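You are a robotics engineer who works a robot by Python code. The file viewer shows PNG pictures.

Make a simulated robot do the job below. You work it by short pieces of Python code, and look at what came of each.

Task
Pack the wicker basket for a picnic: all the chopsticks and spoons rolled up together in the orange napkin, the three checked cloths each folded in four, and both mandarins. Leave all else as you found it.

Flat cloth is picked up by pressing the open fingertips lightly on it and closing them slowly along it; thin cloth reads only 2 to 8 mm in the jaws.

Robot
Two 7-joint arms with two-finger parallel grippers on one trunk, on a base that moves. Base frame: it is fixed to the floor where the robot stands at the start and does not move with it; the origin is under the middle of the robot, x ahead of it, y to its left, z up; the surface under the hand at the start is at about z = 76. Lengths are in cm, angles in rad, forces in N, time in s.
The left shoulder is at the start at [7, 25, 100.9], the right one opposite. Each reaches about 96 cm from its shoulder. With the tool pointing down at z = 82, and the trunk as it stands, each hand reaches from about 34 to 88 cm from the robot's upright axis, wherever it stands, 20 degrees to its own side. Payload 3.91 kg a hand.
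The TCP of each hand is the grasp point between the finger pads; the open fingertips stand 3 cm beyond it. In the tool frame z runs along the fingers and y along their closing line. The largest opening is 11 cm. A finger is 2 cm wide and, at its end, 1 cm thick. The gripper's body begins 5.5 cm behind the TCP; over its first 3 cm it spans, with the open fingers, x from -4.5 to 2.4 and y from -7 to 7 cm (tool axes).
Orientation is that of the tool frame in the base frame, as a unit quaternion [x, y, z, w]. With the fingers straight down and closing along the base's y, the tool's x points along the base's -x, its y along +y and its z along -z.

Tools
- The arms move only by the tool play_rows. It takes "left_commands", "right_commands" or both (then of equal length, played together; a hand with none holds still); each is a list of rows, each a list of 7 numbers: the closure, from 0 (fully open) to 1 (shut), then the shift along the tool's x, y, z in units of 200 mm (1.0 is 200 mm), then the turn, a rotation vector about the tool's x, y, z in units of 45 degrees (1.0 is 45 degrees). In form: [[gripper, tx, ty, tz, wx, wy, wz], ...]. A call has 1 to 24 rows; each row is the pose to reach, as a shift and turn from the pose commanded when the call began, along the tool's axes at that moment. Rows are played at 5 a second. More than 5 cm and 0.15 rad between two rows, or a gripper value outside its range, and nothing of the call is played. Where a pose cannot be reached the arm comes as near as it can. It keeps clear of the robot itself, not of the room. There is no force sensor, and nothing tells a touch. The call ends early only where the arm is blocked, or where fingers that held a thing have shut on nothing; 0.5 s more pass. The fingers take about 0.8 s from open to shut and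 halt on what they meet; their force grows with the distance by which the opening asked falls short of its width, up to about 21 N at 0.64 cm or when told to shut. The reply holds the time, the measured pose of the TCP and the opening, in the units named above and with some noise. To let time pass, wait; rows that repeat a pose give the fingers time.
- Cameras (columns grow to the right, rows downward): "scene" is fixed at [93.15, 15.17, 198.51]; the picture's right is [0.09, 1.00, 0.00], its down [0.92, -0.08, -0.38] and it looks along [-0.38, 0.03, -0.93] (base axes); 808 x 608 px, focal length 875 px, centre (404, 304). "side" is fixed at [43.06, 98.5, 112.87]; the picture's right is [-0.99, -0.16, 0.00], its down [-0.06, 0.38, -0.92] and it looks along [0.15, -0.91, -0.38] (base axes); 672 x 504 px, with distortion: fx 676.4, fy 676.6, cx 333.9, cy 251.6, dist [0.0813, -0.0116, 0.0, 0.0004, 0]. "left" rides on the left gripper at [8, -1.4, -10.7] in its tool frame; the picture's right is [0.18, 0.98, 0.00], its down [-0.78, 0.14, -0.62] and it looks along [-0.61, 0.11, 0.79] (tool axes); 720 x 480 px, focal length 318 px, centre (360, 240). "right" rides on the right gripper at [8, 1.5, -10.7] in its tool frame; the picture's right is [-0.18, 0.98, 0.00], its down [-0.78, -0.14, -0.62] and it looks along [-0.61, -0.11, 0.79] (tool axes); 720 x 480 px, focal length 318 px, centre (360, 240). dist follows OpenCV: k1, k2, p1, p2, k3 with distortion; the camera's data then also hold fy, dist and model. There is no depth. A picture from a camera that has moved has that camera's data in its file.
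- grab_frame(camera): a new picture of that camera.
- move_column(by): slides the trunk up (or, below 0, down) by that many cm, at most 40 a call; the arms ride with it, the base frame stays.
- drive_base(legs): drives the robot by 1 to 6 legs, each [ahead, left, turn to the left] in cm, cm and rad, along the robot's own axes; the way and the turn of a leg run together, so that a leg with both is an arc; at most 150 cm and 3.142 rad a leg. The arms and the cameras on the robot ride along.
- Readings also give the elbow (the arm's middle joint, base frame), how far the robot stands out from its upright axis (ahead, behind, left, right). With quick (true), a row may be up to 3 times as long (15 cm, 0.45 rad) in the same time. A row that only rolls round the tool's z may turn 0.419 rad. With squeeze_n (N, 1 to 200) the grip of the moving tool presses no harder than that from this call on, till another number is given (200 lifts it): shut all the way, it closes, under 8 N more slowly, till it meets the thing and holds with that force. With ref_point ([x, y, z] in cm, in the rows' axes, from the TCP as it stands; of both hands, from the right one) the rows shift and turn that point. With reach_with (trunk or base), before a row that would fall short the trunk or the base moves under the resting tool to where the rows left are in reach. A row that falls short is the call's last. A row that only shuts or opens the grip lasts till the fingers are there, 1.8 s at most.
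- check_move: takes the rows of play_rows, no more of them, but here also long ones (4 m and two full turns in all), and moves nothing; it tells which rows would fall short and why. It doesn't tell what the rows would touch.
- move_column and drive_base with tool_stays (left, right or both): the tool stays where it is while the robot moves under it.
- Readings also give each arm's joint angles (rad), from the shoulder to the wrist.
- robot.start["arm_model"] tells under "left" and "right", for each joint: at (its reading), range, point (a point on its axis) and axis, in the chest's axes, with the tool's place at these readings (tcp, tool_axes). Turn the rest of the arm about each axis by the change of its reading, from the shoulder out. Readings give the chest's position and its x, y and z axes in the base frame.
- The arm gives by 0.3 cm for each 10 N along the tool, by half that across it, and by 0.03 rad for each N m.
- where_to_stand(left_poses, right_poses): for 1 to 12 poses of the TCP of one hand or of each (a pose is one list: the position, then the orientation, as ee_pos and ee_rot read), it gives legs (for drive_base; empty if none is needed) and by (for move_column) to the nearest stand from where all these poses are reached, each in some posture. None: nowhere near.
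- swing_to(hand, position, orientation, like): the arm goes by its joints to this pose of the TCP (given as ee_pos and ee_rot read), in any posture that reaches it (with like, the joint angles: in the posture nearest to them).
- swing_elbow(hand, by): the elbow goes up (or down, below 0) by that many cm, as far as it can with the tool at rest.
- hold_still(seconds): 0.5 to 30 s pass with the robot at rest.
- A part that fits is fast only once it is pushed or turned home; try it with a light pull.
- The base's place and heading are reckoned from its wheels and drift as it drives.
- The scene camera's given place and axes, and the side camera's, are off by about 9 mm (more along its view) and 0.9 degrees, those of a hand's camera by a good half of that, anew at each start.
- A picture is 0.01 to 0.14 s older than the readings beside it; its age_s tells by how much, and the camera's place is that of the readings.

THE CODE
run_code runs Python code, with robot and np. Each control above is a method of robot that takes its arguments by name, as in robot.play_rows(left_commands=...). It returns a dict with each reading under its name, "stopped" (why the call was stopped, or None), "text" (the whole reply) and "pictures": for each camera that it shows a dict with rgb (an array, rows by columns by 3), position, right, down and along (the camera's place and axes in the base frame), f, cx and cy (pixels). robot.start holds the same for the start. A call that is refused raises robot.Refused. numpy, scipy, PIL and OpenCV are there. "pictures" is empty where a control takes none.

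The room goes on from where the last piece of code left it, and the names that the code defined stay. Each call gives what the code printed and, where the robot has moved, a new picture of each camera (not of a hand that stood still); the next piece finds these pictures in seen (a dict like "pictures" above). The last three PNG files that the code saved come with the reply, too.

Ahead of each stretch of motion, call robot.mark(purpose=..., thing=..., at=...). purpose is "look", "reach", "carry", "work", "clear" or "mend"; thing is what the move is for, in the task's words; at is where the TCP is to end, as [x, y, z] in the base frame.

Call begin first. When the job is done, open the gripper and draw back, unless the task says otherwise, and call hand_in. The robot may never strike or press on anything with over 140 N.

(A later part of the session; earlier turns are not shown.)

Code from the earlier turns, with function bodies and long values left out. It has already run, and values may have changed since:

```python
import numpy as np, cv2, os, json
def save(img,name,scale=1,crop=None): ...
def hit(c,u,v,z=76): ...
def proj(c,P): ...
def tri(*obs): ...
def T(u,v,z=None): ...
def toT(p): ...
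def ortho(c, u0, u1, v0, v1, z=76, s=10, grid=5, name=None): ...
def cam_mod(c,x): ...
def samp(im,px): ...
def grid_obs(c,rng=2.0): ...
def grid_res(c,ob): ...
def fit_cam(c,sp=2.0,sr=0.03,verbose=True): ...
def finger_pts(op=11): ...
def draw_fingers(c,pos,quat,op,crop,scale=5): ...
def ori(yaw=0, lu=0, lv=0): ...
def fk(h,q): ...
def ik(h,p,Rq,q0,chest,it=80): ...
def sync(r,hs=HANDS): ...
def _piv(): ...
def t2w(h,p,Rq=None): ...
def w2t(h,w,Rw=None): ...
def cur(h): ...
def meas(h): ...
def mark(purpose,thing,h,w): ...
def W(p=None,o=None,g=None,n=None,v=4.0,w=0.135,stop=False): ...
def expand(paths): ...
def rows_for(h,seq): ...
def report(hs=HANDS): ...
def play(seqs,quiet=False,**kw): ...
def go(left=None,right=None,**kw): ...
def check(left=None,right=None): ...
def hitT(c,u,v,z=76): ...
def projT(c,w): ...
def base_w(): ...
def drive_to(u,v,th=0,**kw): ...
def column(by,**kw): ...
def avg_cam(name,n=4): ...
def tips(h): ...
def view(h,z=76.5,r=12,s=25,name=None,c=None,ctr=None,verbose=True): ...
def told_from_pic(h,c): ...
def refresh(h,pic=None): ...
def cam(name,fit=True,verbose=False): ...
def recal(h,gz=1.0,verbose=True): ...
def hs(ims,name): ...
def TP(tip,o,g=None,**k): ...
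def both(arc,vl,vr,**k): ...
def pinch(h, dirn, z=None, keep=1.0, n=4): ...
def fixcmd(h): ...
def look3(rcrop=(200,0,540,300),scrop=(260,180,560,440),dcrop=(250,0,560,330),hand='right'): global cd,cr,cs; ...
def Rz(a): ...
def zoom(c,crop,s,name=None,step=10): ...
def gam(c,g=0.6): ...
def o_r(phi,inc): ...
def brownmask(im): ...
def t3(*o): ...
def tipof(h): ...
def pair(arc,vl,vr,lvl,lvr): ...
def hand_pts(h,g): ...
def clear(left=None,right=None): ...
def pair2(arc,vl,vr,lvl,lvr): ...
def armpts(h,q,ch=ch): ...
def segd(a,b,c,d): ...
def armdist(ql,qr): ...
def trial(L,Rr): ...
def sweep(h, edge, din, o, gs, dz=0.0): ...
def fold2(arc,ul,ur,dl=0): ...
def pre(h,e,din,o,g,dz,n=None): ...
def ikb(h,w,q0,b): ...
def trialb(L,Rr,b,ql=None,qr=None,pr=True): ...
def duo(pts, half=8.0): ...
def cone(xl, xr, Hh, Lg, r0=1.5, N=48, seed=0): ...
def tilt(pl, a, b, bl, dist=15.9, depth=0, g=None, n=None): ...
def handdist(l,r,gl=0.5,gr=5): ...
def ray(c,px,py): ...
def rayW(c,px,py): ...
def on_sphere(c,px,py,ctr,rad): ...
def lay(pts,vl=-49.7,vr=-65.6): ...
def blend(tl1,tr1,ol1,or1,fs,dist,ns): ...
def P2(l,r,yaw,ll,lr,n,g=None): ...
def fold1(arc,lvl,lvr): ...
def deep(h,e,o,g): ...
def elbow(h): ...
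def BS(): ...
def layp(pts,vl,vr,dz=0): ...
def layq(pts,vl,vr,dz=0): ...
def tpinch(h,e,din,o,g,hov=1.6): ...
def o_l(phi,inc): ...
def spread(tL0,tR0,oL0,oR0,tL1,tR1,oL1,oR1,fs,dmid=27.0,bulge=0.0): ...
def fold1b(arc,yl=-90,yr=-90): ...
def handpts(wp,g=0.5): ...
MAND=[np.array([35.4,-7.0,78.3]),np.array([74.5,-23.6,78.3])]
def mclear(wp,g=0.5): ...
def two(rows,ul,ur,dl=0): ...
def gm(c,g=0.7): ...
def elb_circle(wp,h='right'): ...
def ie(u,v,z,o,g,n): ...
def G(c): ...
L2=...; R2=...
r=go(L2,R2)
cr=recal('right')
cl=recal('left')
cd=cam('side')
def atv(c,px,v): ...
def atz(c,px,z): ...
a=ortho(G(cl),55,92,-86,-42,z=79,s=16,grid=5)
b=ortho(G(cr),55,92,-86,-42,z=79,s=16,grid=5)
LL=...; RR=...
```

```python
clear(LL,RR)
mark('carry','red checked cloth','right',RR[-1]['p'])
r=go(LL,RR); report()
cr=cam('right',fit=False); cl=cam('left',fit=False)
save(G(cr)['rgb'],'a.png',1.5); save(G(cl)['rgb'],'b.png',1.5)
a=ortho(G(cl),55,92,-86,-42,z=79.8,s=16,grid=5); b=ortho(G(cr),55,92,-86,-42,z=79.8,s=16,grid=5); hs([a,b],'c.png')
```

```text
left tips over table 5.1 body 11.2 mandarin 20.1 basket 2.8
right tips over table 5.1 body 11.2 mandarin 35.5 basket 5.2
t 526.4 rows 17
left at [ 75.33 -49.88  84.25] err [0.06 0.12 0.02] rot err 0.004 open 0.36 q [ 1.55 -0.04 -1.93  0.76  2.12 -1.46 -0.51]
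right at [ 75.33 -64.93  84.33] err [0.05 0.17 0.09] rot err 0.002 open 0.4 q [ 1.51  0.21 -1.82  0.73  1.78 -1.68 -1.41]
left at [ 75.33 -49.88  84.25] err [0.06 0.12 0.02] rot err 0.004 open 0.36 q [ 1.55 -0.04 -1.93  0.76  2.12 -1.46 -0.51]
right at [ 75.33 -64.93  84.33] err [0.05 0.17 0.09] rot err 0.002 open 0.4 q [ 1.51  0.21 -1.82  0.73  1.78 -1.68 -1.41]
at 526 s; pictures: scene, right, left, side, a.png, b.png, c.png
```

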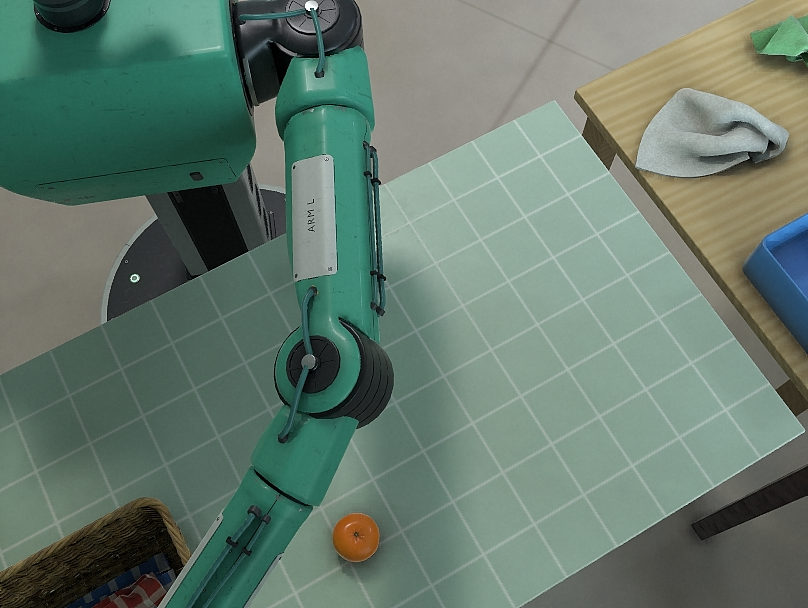

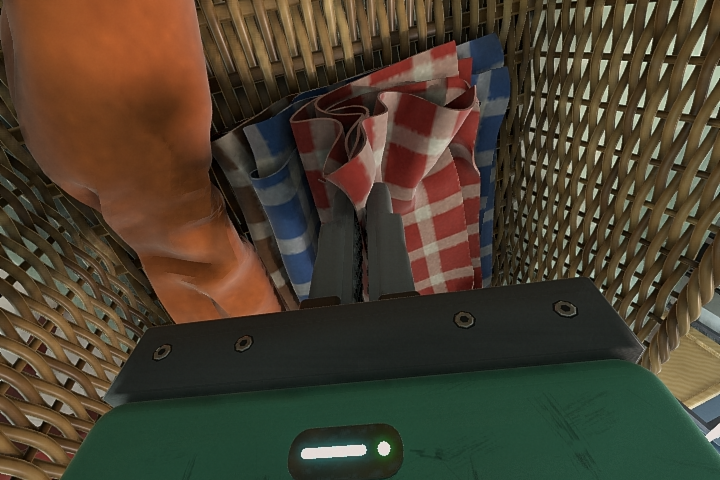

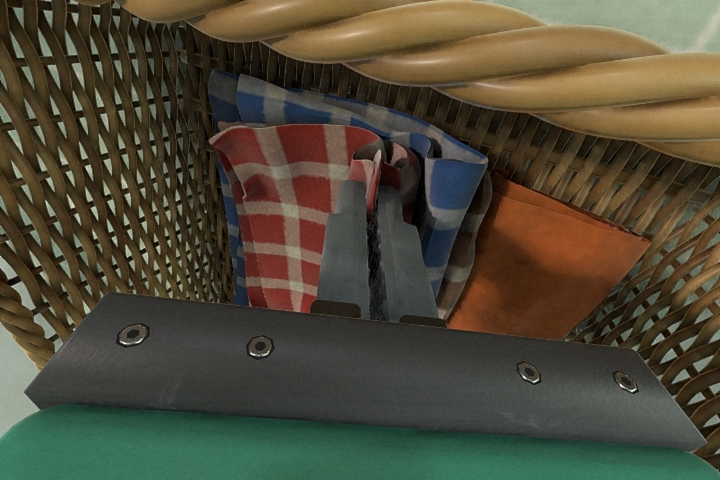

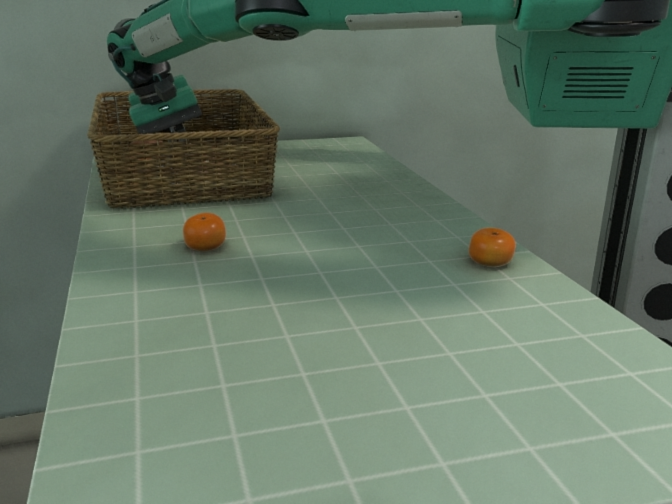

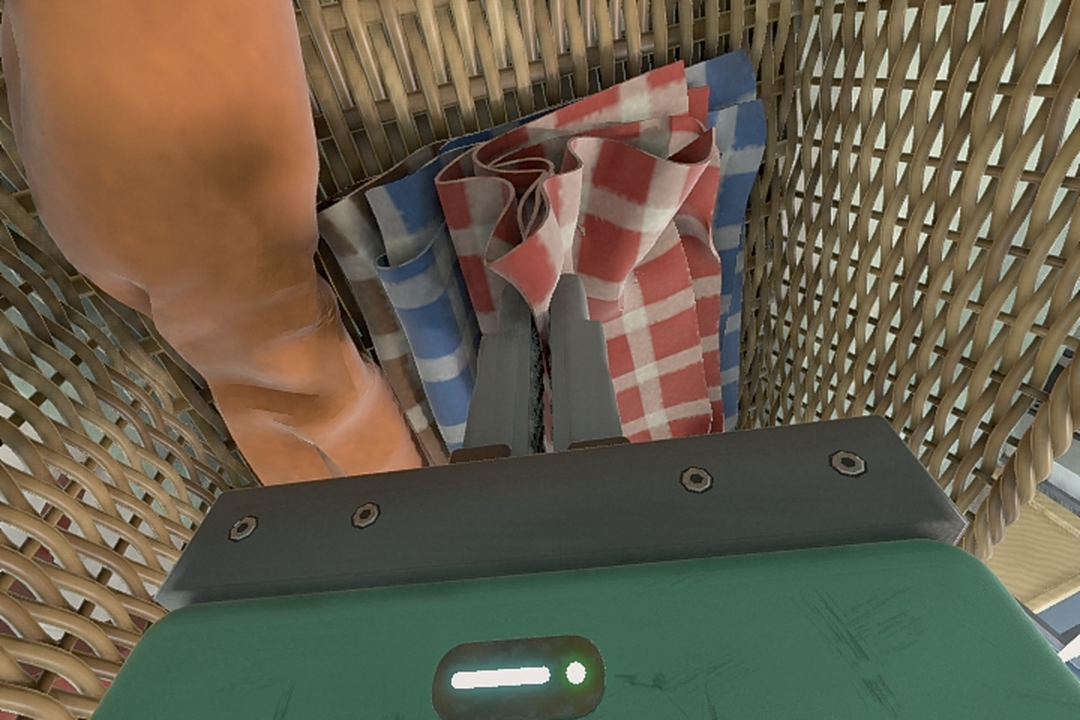

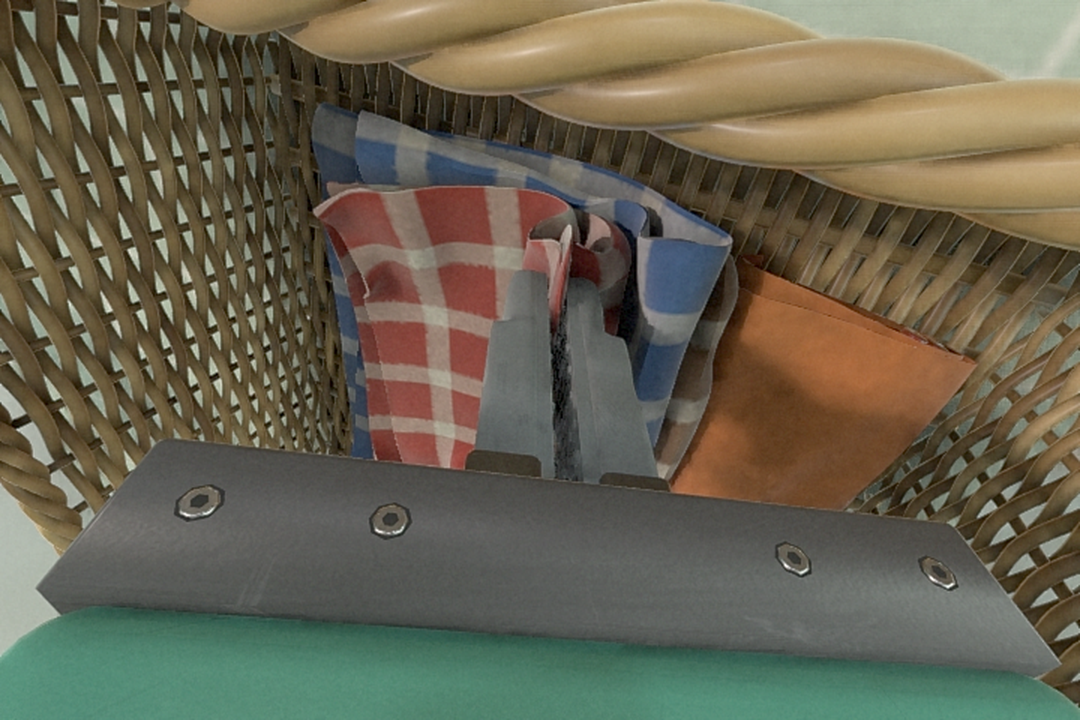

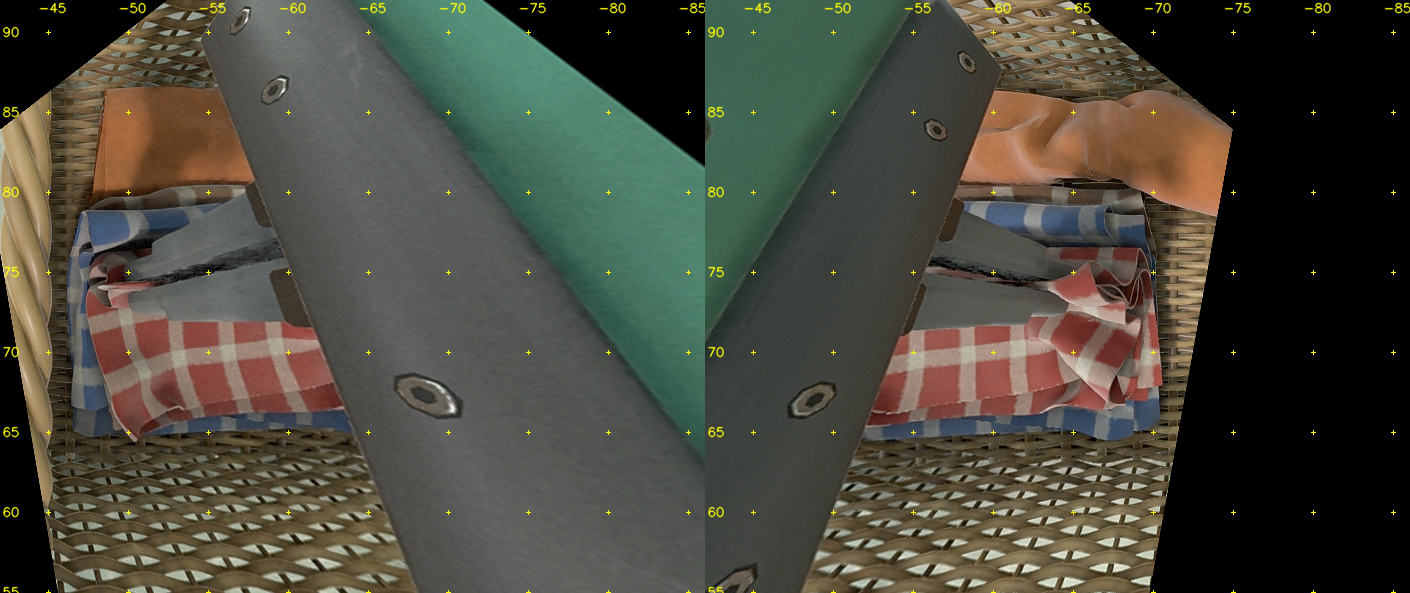

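```python
P1=[(76.2,76.3,80.9,14,3),(77.7,77.9,81.0,10,2)]
P2=[(78.4,78.6,81.2,7,2,2.0),(80.3,80.5,81.8,3,2,2.4),(80.0,80.2,86,2,2,2.6),(76,76,92,1,2,2.6),(71,71,97,0,2,2.6)]
LL,RR=layq(P1+P2,-50.0,-65.1,1.0)
trialb(LL,RR,BS()); clear(LL,RR)
```

```text
[ 77. -50.  85.] eL 0.0 eR 0.0 d 15.1 q2,q4 L [-0.01  0.76] R [0.21 0.7 ] elb [ 64. -18. 107.] [ 45. -68. 108.]
   [ 78. -50.  85.] eL 0.0 eR 0.0 d 15.1 q2,q4 L [-0.01  0.77] R [0.21 0.7 ] elb [ 64. -18. 107.] [ 45. -68. 108.]
   [ 79. -50.  85.] eL 0.0 eR 0.0 d 15.1 q2,q4 L [0.  0.8] R [0.23 0.74] elb [ 64. -17. 107.] [ 45. -69. 108.]
   [ 80. -50.  86.] eL 0.0 eR 0.0 d 15.1 q2,q4 L [0.   0.78] R [0.22 0.71] elb [ 64. -17. 108.] [ 45. -69. 108.]
   [ 80. -50.  90.] eL 0.0 eR 0.0 d 15.1 q2,q4 L [0.02 0.85] R [0.26 0.8 ] elb [ 65. -17. 110.] [ 44. -70. 110.]
   [ 76. -50.  96.] eL 0.0 eR 0.0 d 15.1 q2,q4 L [0.08 1.05] R [0.41 1.09] elb [ 65. -15. 115.] [ 41. -75. 115.]
   [ 71. -50. 101.] eL 0.0 eR 0.0 d 15.1 q2,q4 L [0.11 1.23] R [0.54 1.33] elb [ 65. -13. 120.] [ 37. -79. 119.]
left tips over table 5.3 body 11.7 mandarin 20.4 basket 2.9
right tips over table 5.3 body 11.7 mandarin 35.7 basket 2.9
at 526 s; pictures: none, as the robot has not moved
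```

```python
mark('carry','red checked cloth','right',RR[1]['p'])
r=go(LL[:2],RR[:2]); report()
cr=cam('right',fit=False); cl=cam('left',fit=False)
a=zoom(G(cr),(200,0,560,320),2,step=40); b=zoom(G(cl),(160,0,520,320),2,step=40); hs([a,b],'a.png')
a=ortho(G(cl),55,92,-86,-42,z=79.8,s=16,grid=5); b=ortho(G(cr),55,92,-86,-42,z=79.8,s=16,grid=5); hs([a,b],'c.png')
```

```text
t 527.8 rows 5
left at [ 78.22 -49.91  84.95] err [ 0.    0.09 -0.  ] rot err 0.005 open 0.36 q [ 1.58 -0.04 -1.96  0.77  2.02 -1.39 -0.49]
right at [ 78.47 -64.95  85.01] err [0.05 0.15 0.06] rot err 0.003 open 0.4 q [ 1.52  0.21 -1.79  0.72  1.74 -1.55 -1.42]
left at [ 78.22 -49.91  84.95] err [ 0.    0.09 -0.  ] rot err 0.005 open 0.36 q [ 1.58 -0.04 -1.96  0.77  2.02 -1.39 -0.49]
right at [ 78.47 -64.95  85.01] err [0.05 0.15 0.06] rot err 0.003 open 0.4 q [ 1.52  0.21 -1.79  0.72  1.74 -1.55 -1.42]
at 528 s; pictures: scene, right, left, side, a.png, c.png
```

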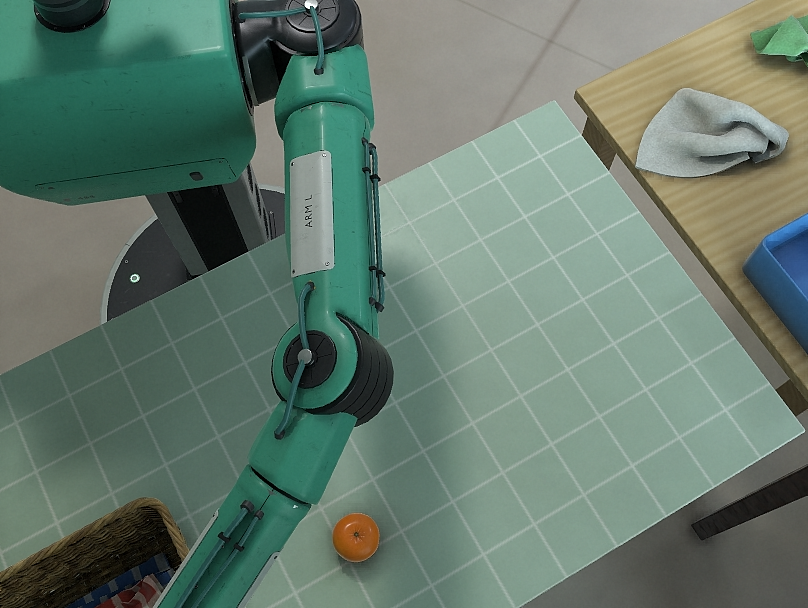

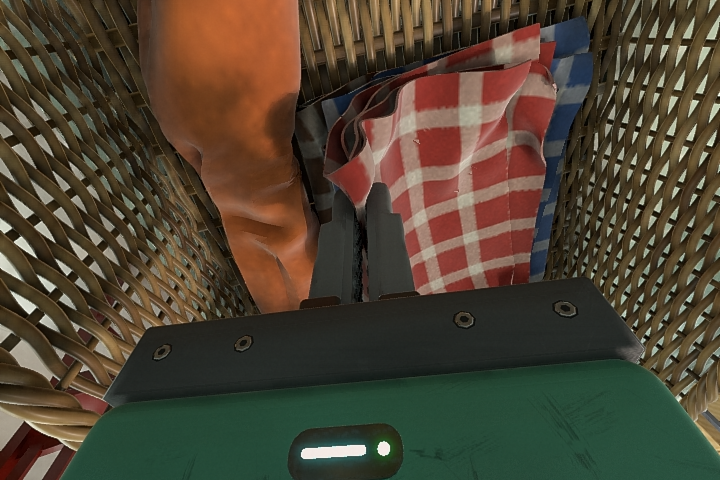

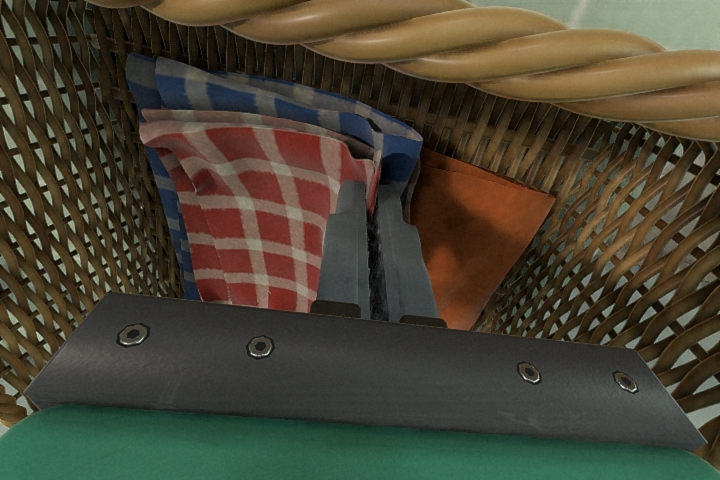

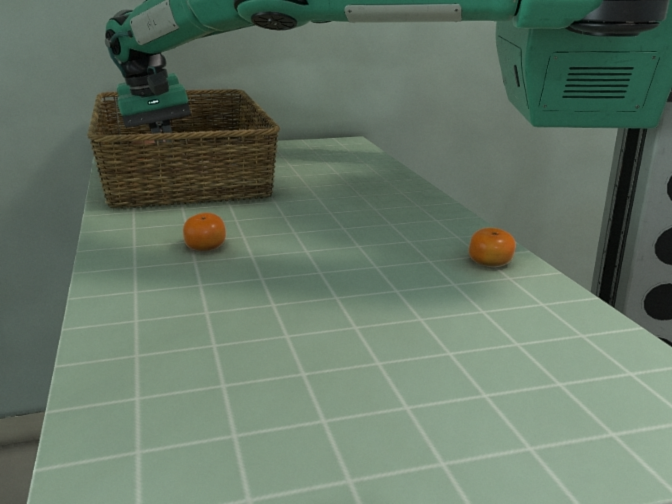

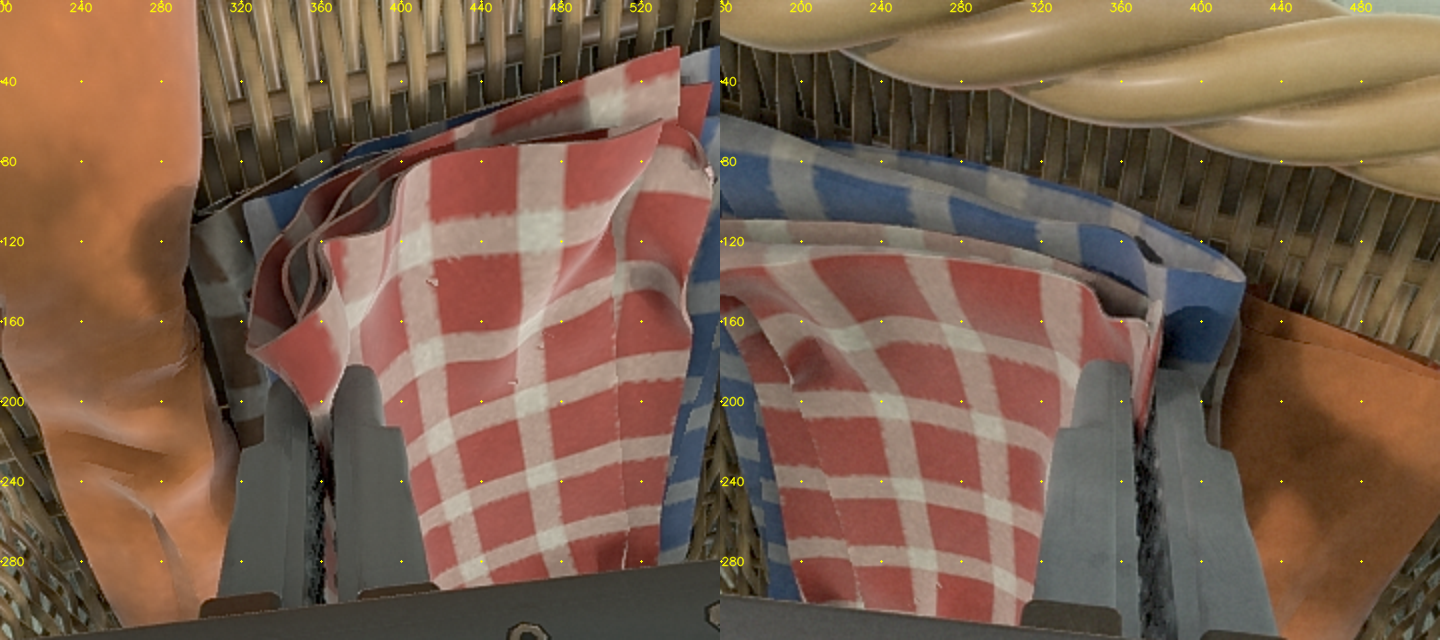

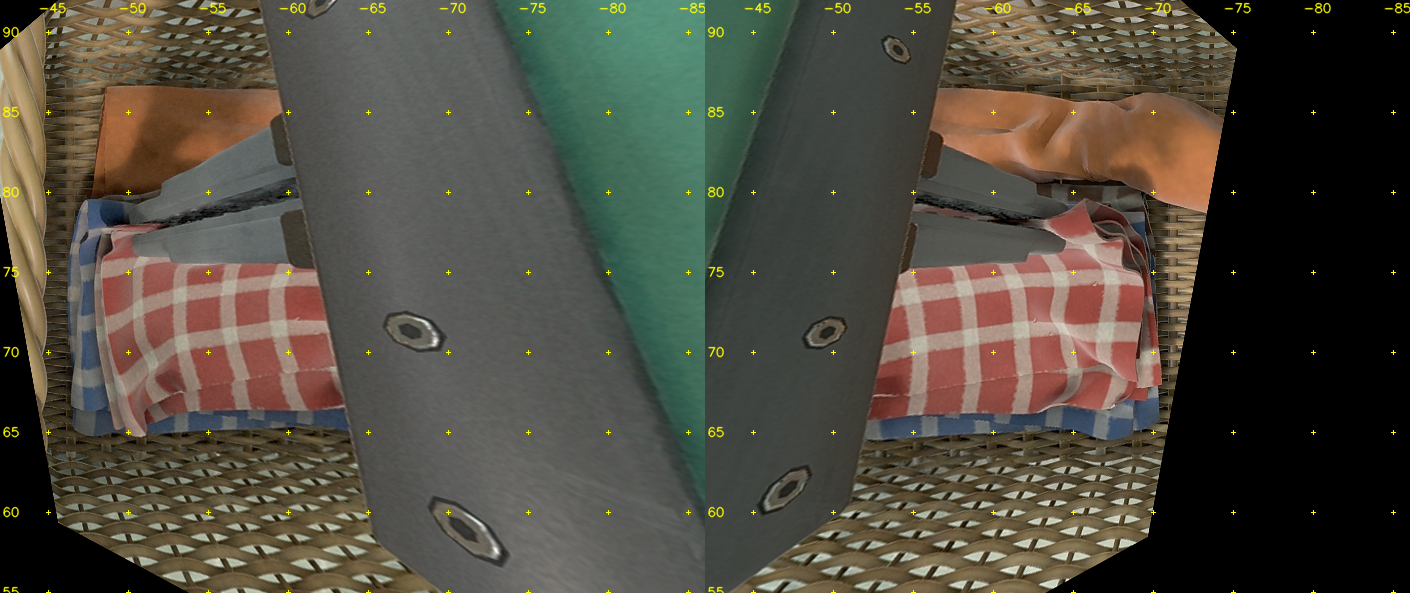

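```python
mark('clear','red checked cloth','right',RR[-1]['p'])
r=go(LL[2:],RR[2:]); report()
cr=cam('right',verbose=True); cl=cam('left',verbose=True)
save(G(cr)['rgb'],'a.png',1.5); save(G(cl)['rgb'],'b.png',1.5)
a=ortho(G(cl),55,92,-86,-42,z=79.8,s=16,grid=5); b=ortho(G(cr),55,92,-86,-42,z=79.8,s=16,grid=5); hs([a,b],'c.png')
```

```text
t 530.9 rows 10
left at [ 70.89 -49.78 101.09] err [-0.11  0.22  0.09] rot err 0.002 open 2.64 q [ 1.94  0.06 -1.95  1.23  2.04 -1.38 -0.16]
right at [ 70.92 -64.91 101.1 ] err [-0.08  0.19  0.1 ] rot err 0.003 open 2.67 q [ 1.8   0.54 -1.75  1.34  1.77 -1.56 -1.13]
left at [ 70.89 -49.78 101.09] err [-0.11  0.22  0.09] rot err 0.002 open 2.64 q [ 1.94  0.06 -1.95  1.23  2.04 -1.38 -0.16]
right at [ 70.92 -64.91 101.1 ] err [-0.08  0.19  0.1 ] rot err 0.003 open 2.67 q [ 1.8   0.54 -1.75  1.34  1.77 -1.56 -1.13]
n 85 med 0.04 dpos(T) [ 0.05  0.26 -0.04] drot deg [-0.86 -0.35 -0.05]
right tcp by grid [ 71.01 -64.67 100.97] minus believed [ 0.12  0.09 -0.16]
n 100 med 0.04 dpos(T) [ 0.16  0.06 -0.06] drot deg [ 0.06  0.16 -0.12]
left tcp by grid [ 71.   -49.85 101.04] minus believed [ 0.12  0.06 -0.07]
at 531 s; pictures: scene, right, left, side, a.png, b.png, c.png
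```

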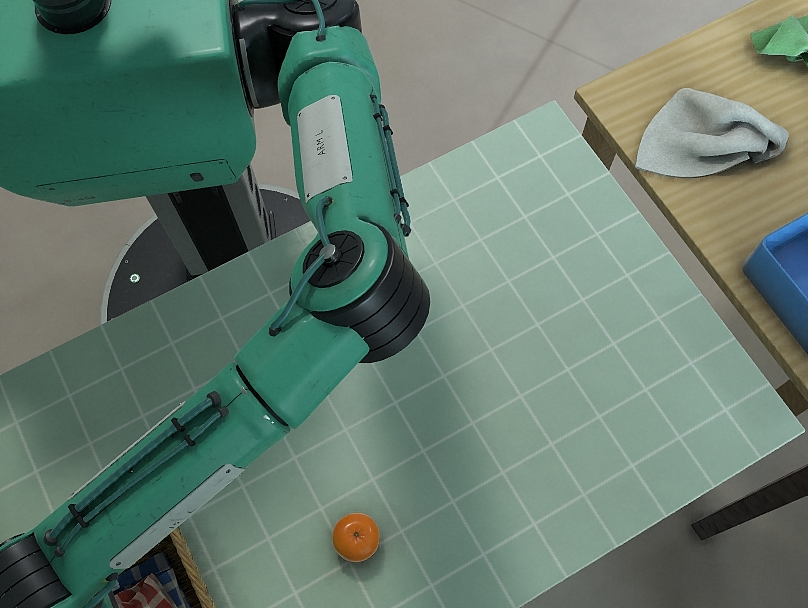

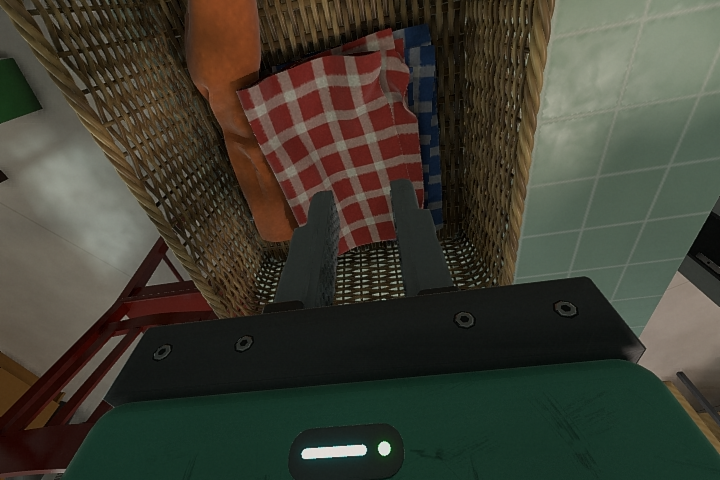

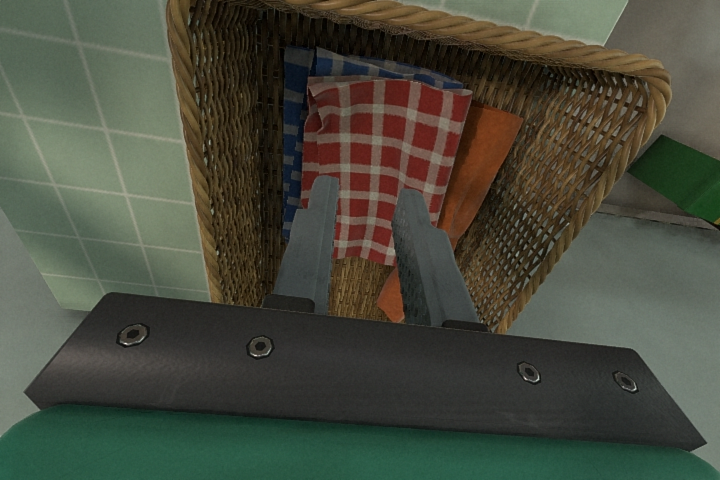

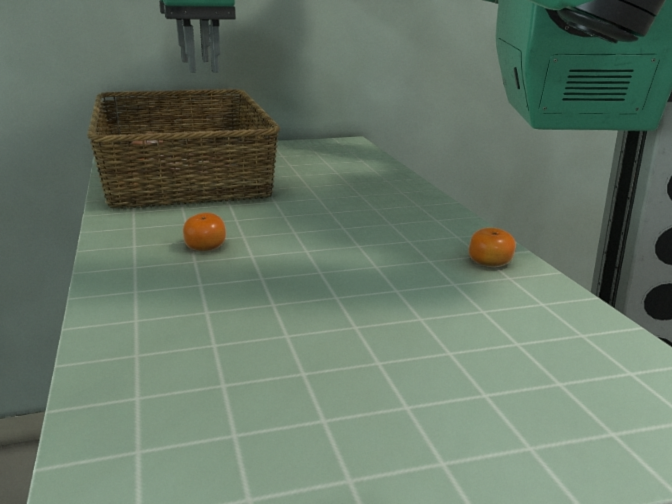

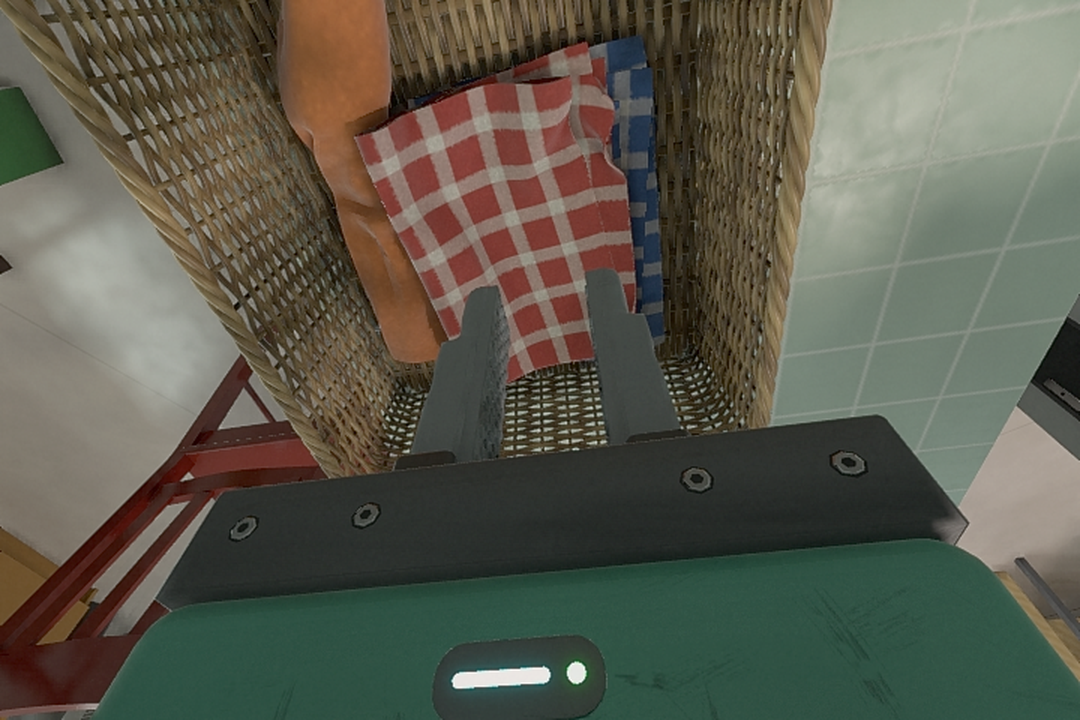

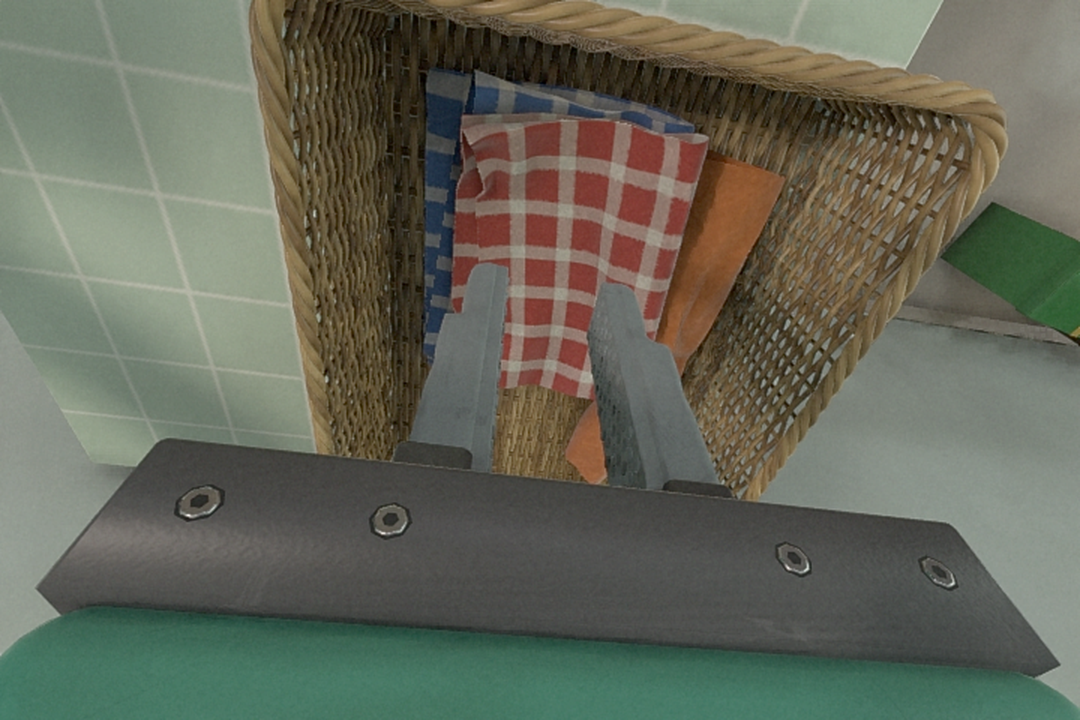

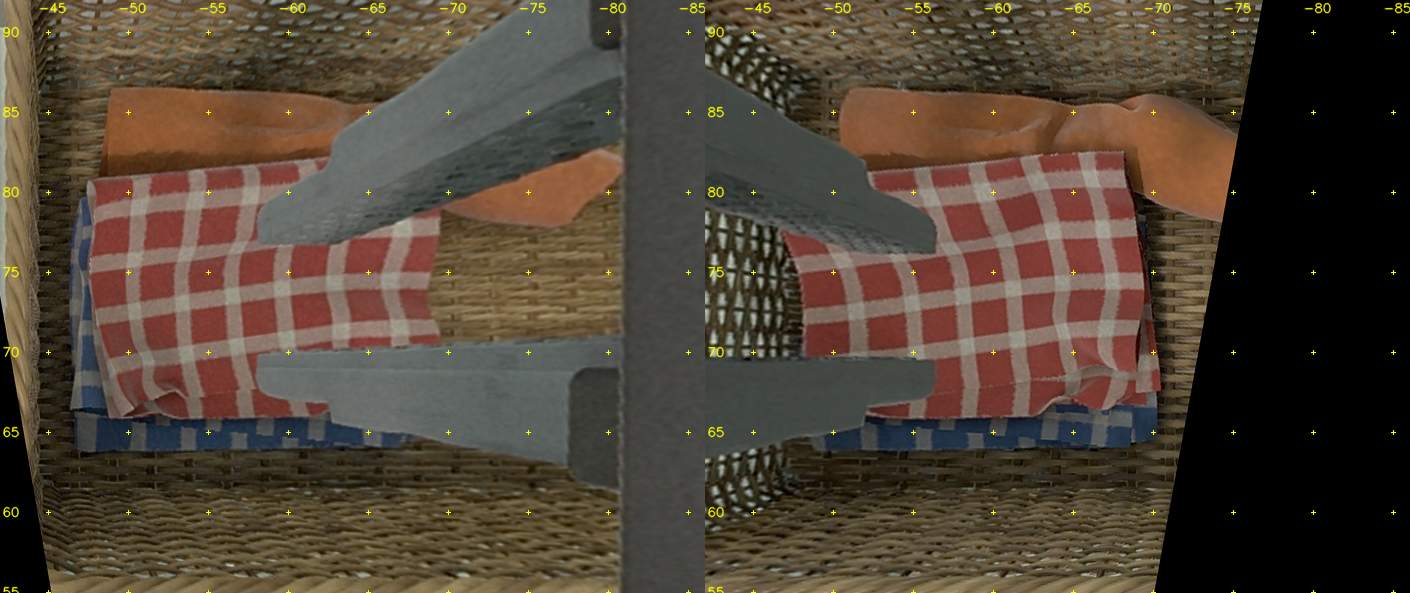

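```python
print(MAND)
cs=cam('scene'); cd=cam('side')
def blob(c,px,r=40):
    im=c['rgb'].astype(float); x,y=px
    sub=im[y-r:y+r,x-r:x+r]; m=((sub[...,0]-sub[...,2])>55)&(sub[...,0]>sub[...,1]*1.15)
    import scipy.ndimage as ni
    m=ni.binary_fill_holes(ni.binary_closing(m,iterations=2)); l,n=ni.label(m); k=np.argmax(np.bincount(l.ravel())[1:])+1
    ys,xs=np.nonzero(l==k); return xs.mean()+x-r,ys.mean()+y-r,xs.max()-xs.min()+1,ys.max()-ys.min()+1
for c,px in [(cs,(356,538)),(cd,(204,231)),(cd,(492,247))]:
    b=blob(c,px); C,d=rayW(c,b[0],b[1]); P=C+d*(78.3-C[2])/d[2]; print(np.round(b,1),P,np.linalg.norm(P-C)*np.array(b[2:])/c['f'])
for u in (73.6,66.3):
  for lu,lv in [(0,0),(0,12),(6,12)]:
    w=TP([u,-76.3,78.2],ori(0,lu,lv),7.6); P=w['p']+w['o'].apply(hand_pts('right',7.6))
    du=abs(P[:,0]-74.3); dv=abs(P[:,1]+64.1); f=np.clip((P[:,2]-76)/12,0,1)
    a=du-(13.8+1.4*f); b=dv-(18.6+1.5*f)
    d2=np.abs(np.where((a>0)&(b>0),np.hypot(a,b),np.maximum(a,b))); d=np.hypot(d2,np.clip(P[:,2]-87.7,0,None))-0.7
    print(u,lu,lv,'min %.1f'%d.min(),P[d.argmin()],'second',np.sort(d)[:6].round(1))
```

```text
[array([35.4, -7. , 78.3]), array([ 74.5, -23.6,  78.3])]
[355.8 536.4  46.   48. ] [ 74.68 -23.63  78.3 ] [6.37 6.65]
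[204.  230.2  43.   35. ] [ 74.67 -24.13  78.3 ] [6.58 5.35]
[492.  245.5  46.   35. ] [35.58 -7.91 78.3 ] [6.77 5.15]
73.6 0 0 min 0.2 [ 71.2 -83.1  86.7] second [0.2 0.2 1.2 1.2 3.9 3.9]
73.6 0 12 min 1.4 [ 72.6 -81.   79.2] second [1.4 1.4 2.3 2.3 5.1 5.3]
73.6 6 12 min 1.4 [ 74.7  -81.    79.09] second [1.4 1.4 2.3 2.3 6.  6.4]
66.3 0 0 min 0.2 [ 63.9 -83.1  86.7] second [0.2 0.2 1.2 1.2 3.4 3.4]
66.3 0 12 min 1.4 [ 65.3 -81.   79.2] second [1.4 1.4 2.3 2.3 2.6 3.2]
66.3 6 12 min 1.4 [ 67.4  -81.    79.09] second [1.4 1.4 2.3 2.3 2.8 3.5]
at 531 s; pictures: none, as the robot has not moved
```

```python
mark('reach','mandarin','right',np.array([74.6,-23.7,80.4]))
drive_to(2.3,-18.2,0.0)
cr=recal('right'); cl=recal('left'); report(); print(tipof('left'),tipof('right'))
oM=lambda a: Rz(a)*ori(0,3,11)
M1=np.array([74.6,-23.7,78.3])
RR=[TP([73.8,-30.5,95.5],Rz(88)*ori(0,1,4),6,n=4),TP([74.6,-23.7,78.3]+oM(60).apply([0,0,-6.0]),oM(60),8.6,n=5)]
LL=[TP([63,-4,98],ori(-85,0,0),None,n=4),TP([56,13,98],ori(-100,0,0),None,n=5)]
trialb(LL,RR,BS()); clear(LL,RR); print([handdist(l,r_,3,8) for l,r_ in zip(LL,RR)])
```

```text
stopped None t 532.8 base (array([  2.25, -18.07]), np.float64(0.0016676870014176218))
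n 259 med 0.03 dpos(T) [0.   0.74 0.04] drot deg [-0.67 -0.72 -0.09]
right tcp by grid [ 71.79 -36.62 101.2 ] minus believed [ 0.15  0.61 -0.08]
n 289 med 0.05 dpos(T) [ 0.09  0.5  -0.07] drot deg [-0.01  0.2  -0.22]
left tcp by grid [ 66.73 -22.72 101.11] minus believed [ 0.03  0.49 -0.09]
left at [ 66.73 -22.72 101.11] err [ 0.02 -0.05  0.02] rot err 0.003 open 2.64 q [ 1.94  0.06 -1.95  1.24  2.04 -1.38 -0.16]
right at [ 71.79 -36.62 101.2 ] err [-0.1   0.15  0.03] rot err 0.004 open 2.67 q [ 1.8   0.54 -1.75  1.35  1.77 -1.56 -1.13]
[ 66.72 -22.67  98.09] [ 71.9  -36.77  98.16]
   [ 63.  -4. 101.] eL 0.0 eR 0.0 d 27.7 q2,q4 L [0.57 1.64] R [0.41 1.27] elb [ 43.  27. 120.] [ 47. -57. 117.]
   [ 56.  13. 101.] eL 0.0 eR 0.0 d 36.0 q2,q4 L [1.02 1.92] R [0.22 1.2 ] elb [ 31.  40. 118.] [ 49. -49. 110.]
left tips over table 22.0 body 30.5 mandarin 17.9 basket 24.9
right tips over table 7.1 body 15.1 mandarin 4.8 basket 11.3
[np.float64(16.906504455434966), np.float64(24.465842525818562)]
at 533 s; pictures: scene, right, left, side
```

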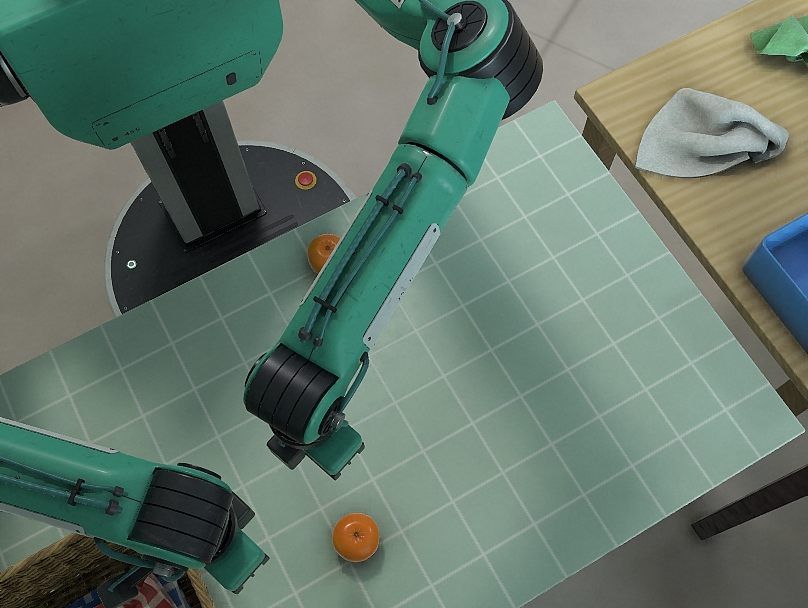

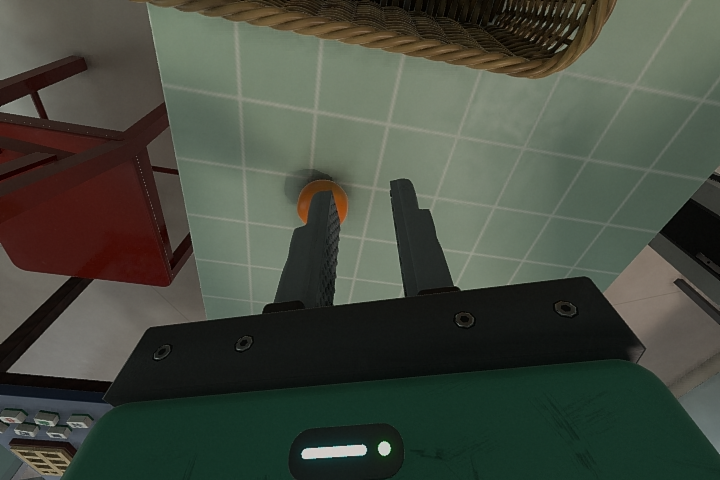

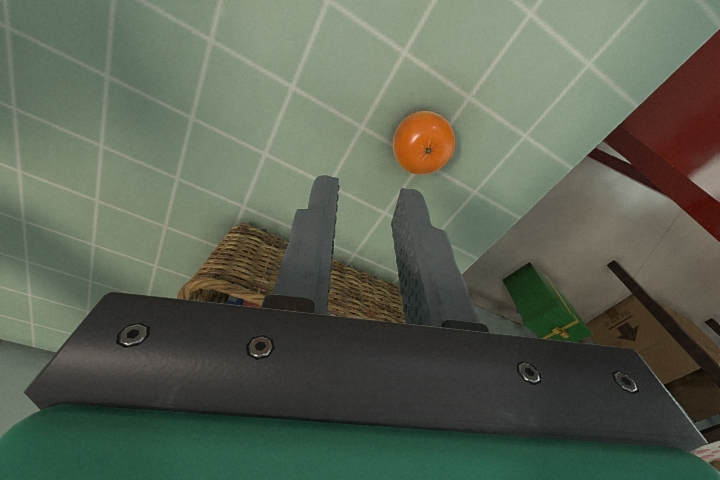

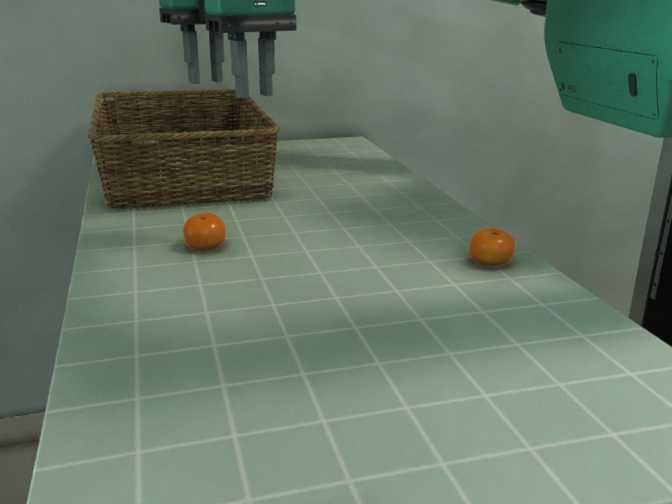

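```python
b=blob(cl,(424,143),45); C,d=rayW(cl,b[0],b[1]); P=C+d*(78.4-C[2])/d[2]; print(np.round(b,1),P)
mark('reach','mandarin','right',np.array([74.6,-23.7,80.4]))
r=go(LL,RR); report()
cr=recal('right'); cd=cam('side')
save(G(cr)['rgb'],'a.png',1.5)
view('right',z=78.3,r=8,s=40,c=G(cr),ctr=M1,name='b.png')
print(tipof('right'))
```

```text
[423.4 142.5  62.   64. ] [ 74.65 -23.54  78.4 ]
t 536.0 rows 10
left at [ 56.18  13.2  100.86] err [ 0.18  0.2  -0.14] rot err 0.003 open 2.64 q [ 2.11  0.97 -2.05  1.92  1.84 -1.45 -0.88]
right at [ 73.55 -22.37  87.02] err [ 0.21  0.07 -0.1 ] rot err 0.001 open 8.65 q [ 1.64  0.2  -1.89  1.21  1.54 -1.35 -0.02]
left at [ 56.18  13.2  100.86] err [ 0.18  0.2  -0.14] rot err 0.003 open 2.64 q [ 2.11  0.97 -2.05  1.92  1.84 -1.45 -0.88]
right at [ 73.55 -22.37  87.02] err [ 0.21  0.07 -0.1 ] rot err 0.001 open 8.65 q [ 1.64  0.2  -1.89  1.21  1.54 -1.35 -0.02]
n 103 med 0.06 dpos(T) [-0.15  0.57 -0.21] drot deg [-0.65 -0.46 -0.04]
right tcp by grid [ 73.5  -21.79  86.83] minus believed [-0.06  0.44 -0.21]
[ 73.71 -22.42  83.97]
at 536 s; pictures: scene, right, left, side, a.png, b.png
```

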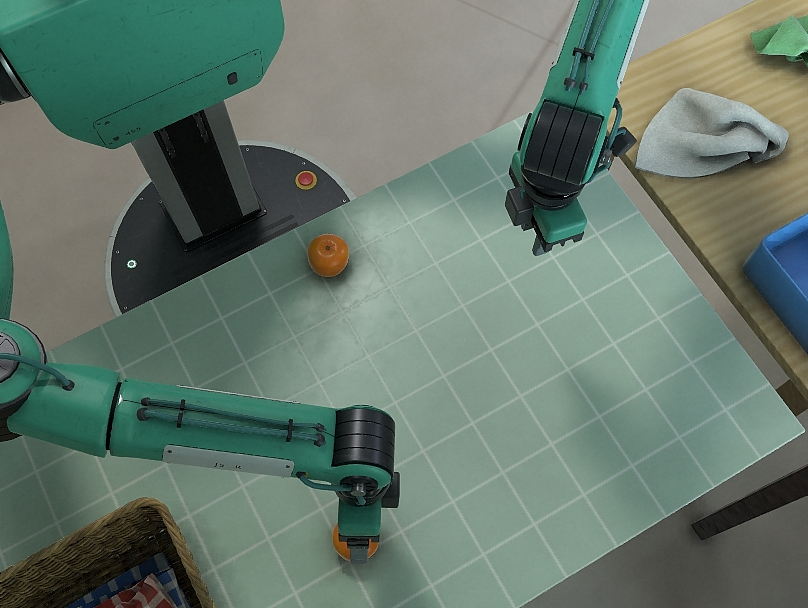

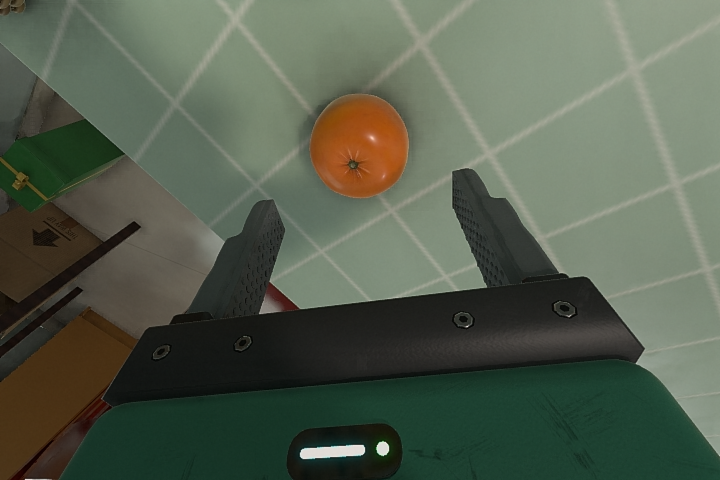

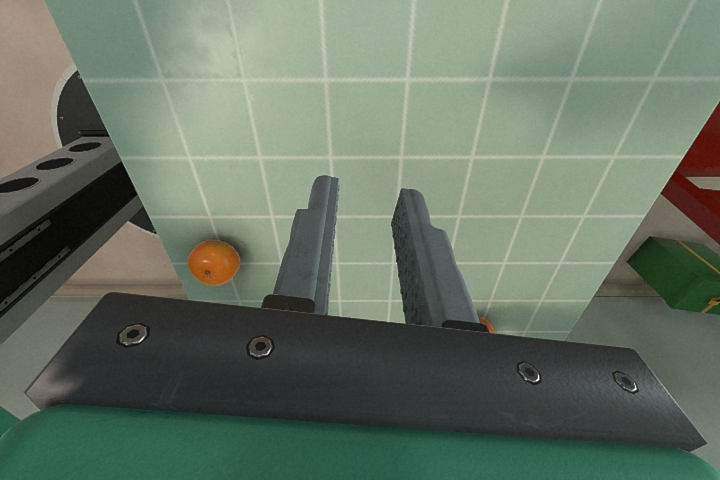

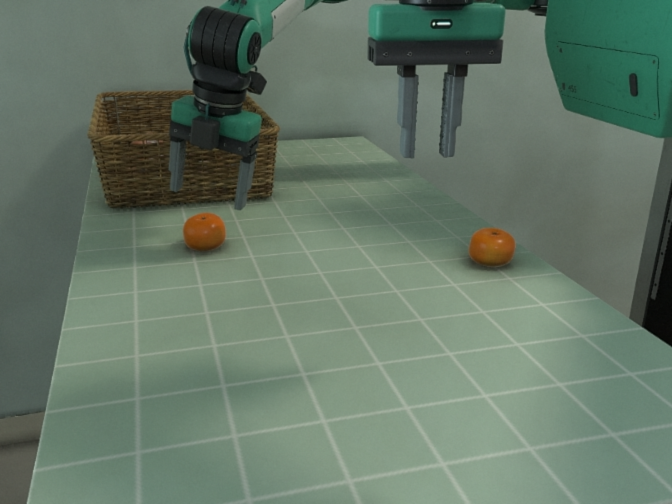

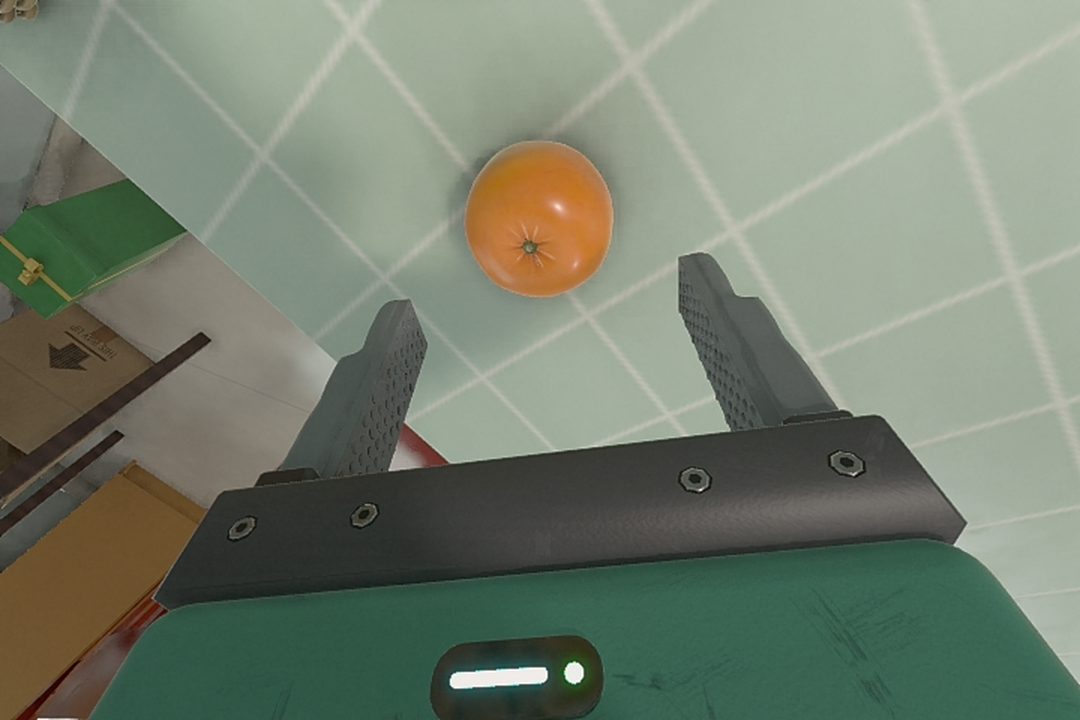

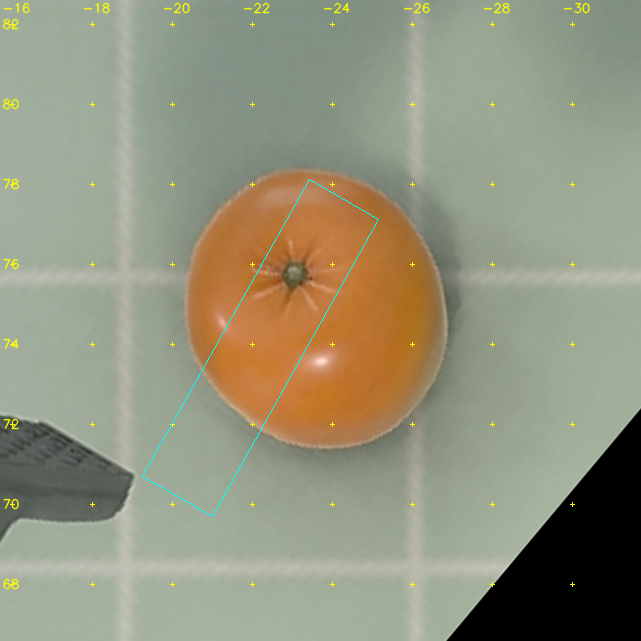

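```python
M1=np.array([74.72,-23.6,78.4]); o=oM(60); tz=o.apply([0,0,1.0])
RR=[TP(M1-2.0*tz,o,8.4,n=2),TP(M1+0.95*tz,o,8.4,n=2),TP(M1+0.95*tz,o,0,n=1)]
clear(None,RR)
mark('reach','mandarin','right',RR[-1]['p'])
r=go(None,RR,squeeze_n=6); report(['right'])
cr=cam('right',verbose=True); cd=cam('side')
save(G(cr)['rgb'],'a.png',1.5); zoom(G(cd),(130,150,290,270),6,'b.png',step=40)
```

```text
right tips over table 0.4 body 8.4 mandarin -1.7 basket 13.1
t 540.0 rows 5
right at [ 74.68 -23.36  80.26] err [ 0.24 -0.04 -0.15] rot err 0.006 open 6.01 q [ 1.55  0.18 -1.93  1.13  1.5  -1.27 -0.06]
right at [ 74.68 -23.36  80.26] err [ 0.24 -0.04 -0.15] rot err 0.006 open 6.01 q [ 1.55  0.18 -1.93  1.13  1.5  -1.27 -0.06]
n 51 med 0.09 dpos(T) [-0.07  0.08 -0.1 ] drot deg [-0.66 -0.4   0.02]
right tcp by grid [ 74.67 -23.27  80.18] minus believed [ 0.   -0.04 -0.11]
at 540 s; pictures: scene, right, side, a.png, b.png
```

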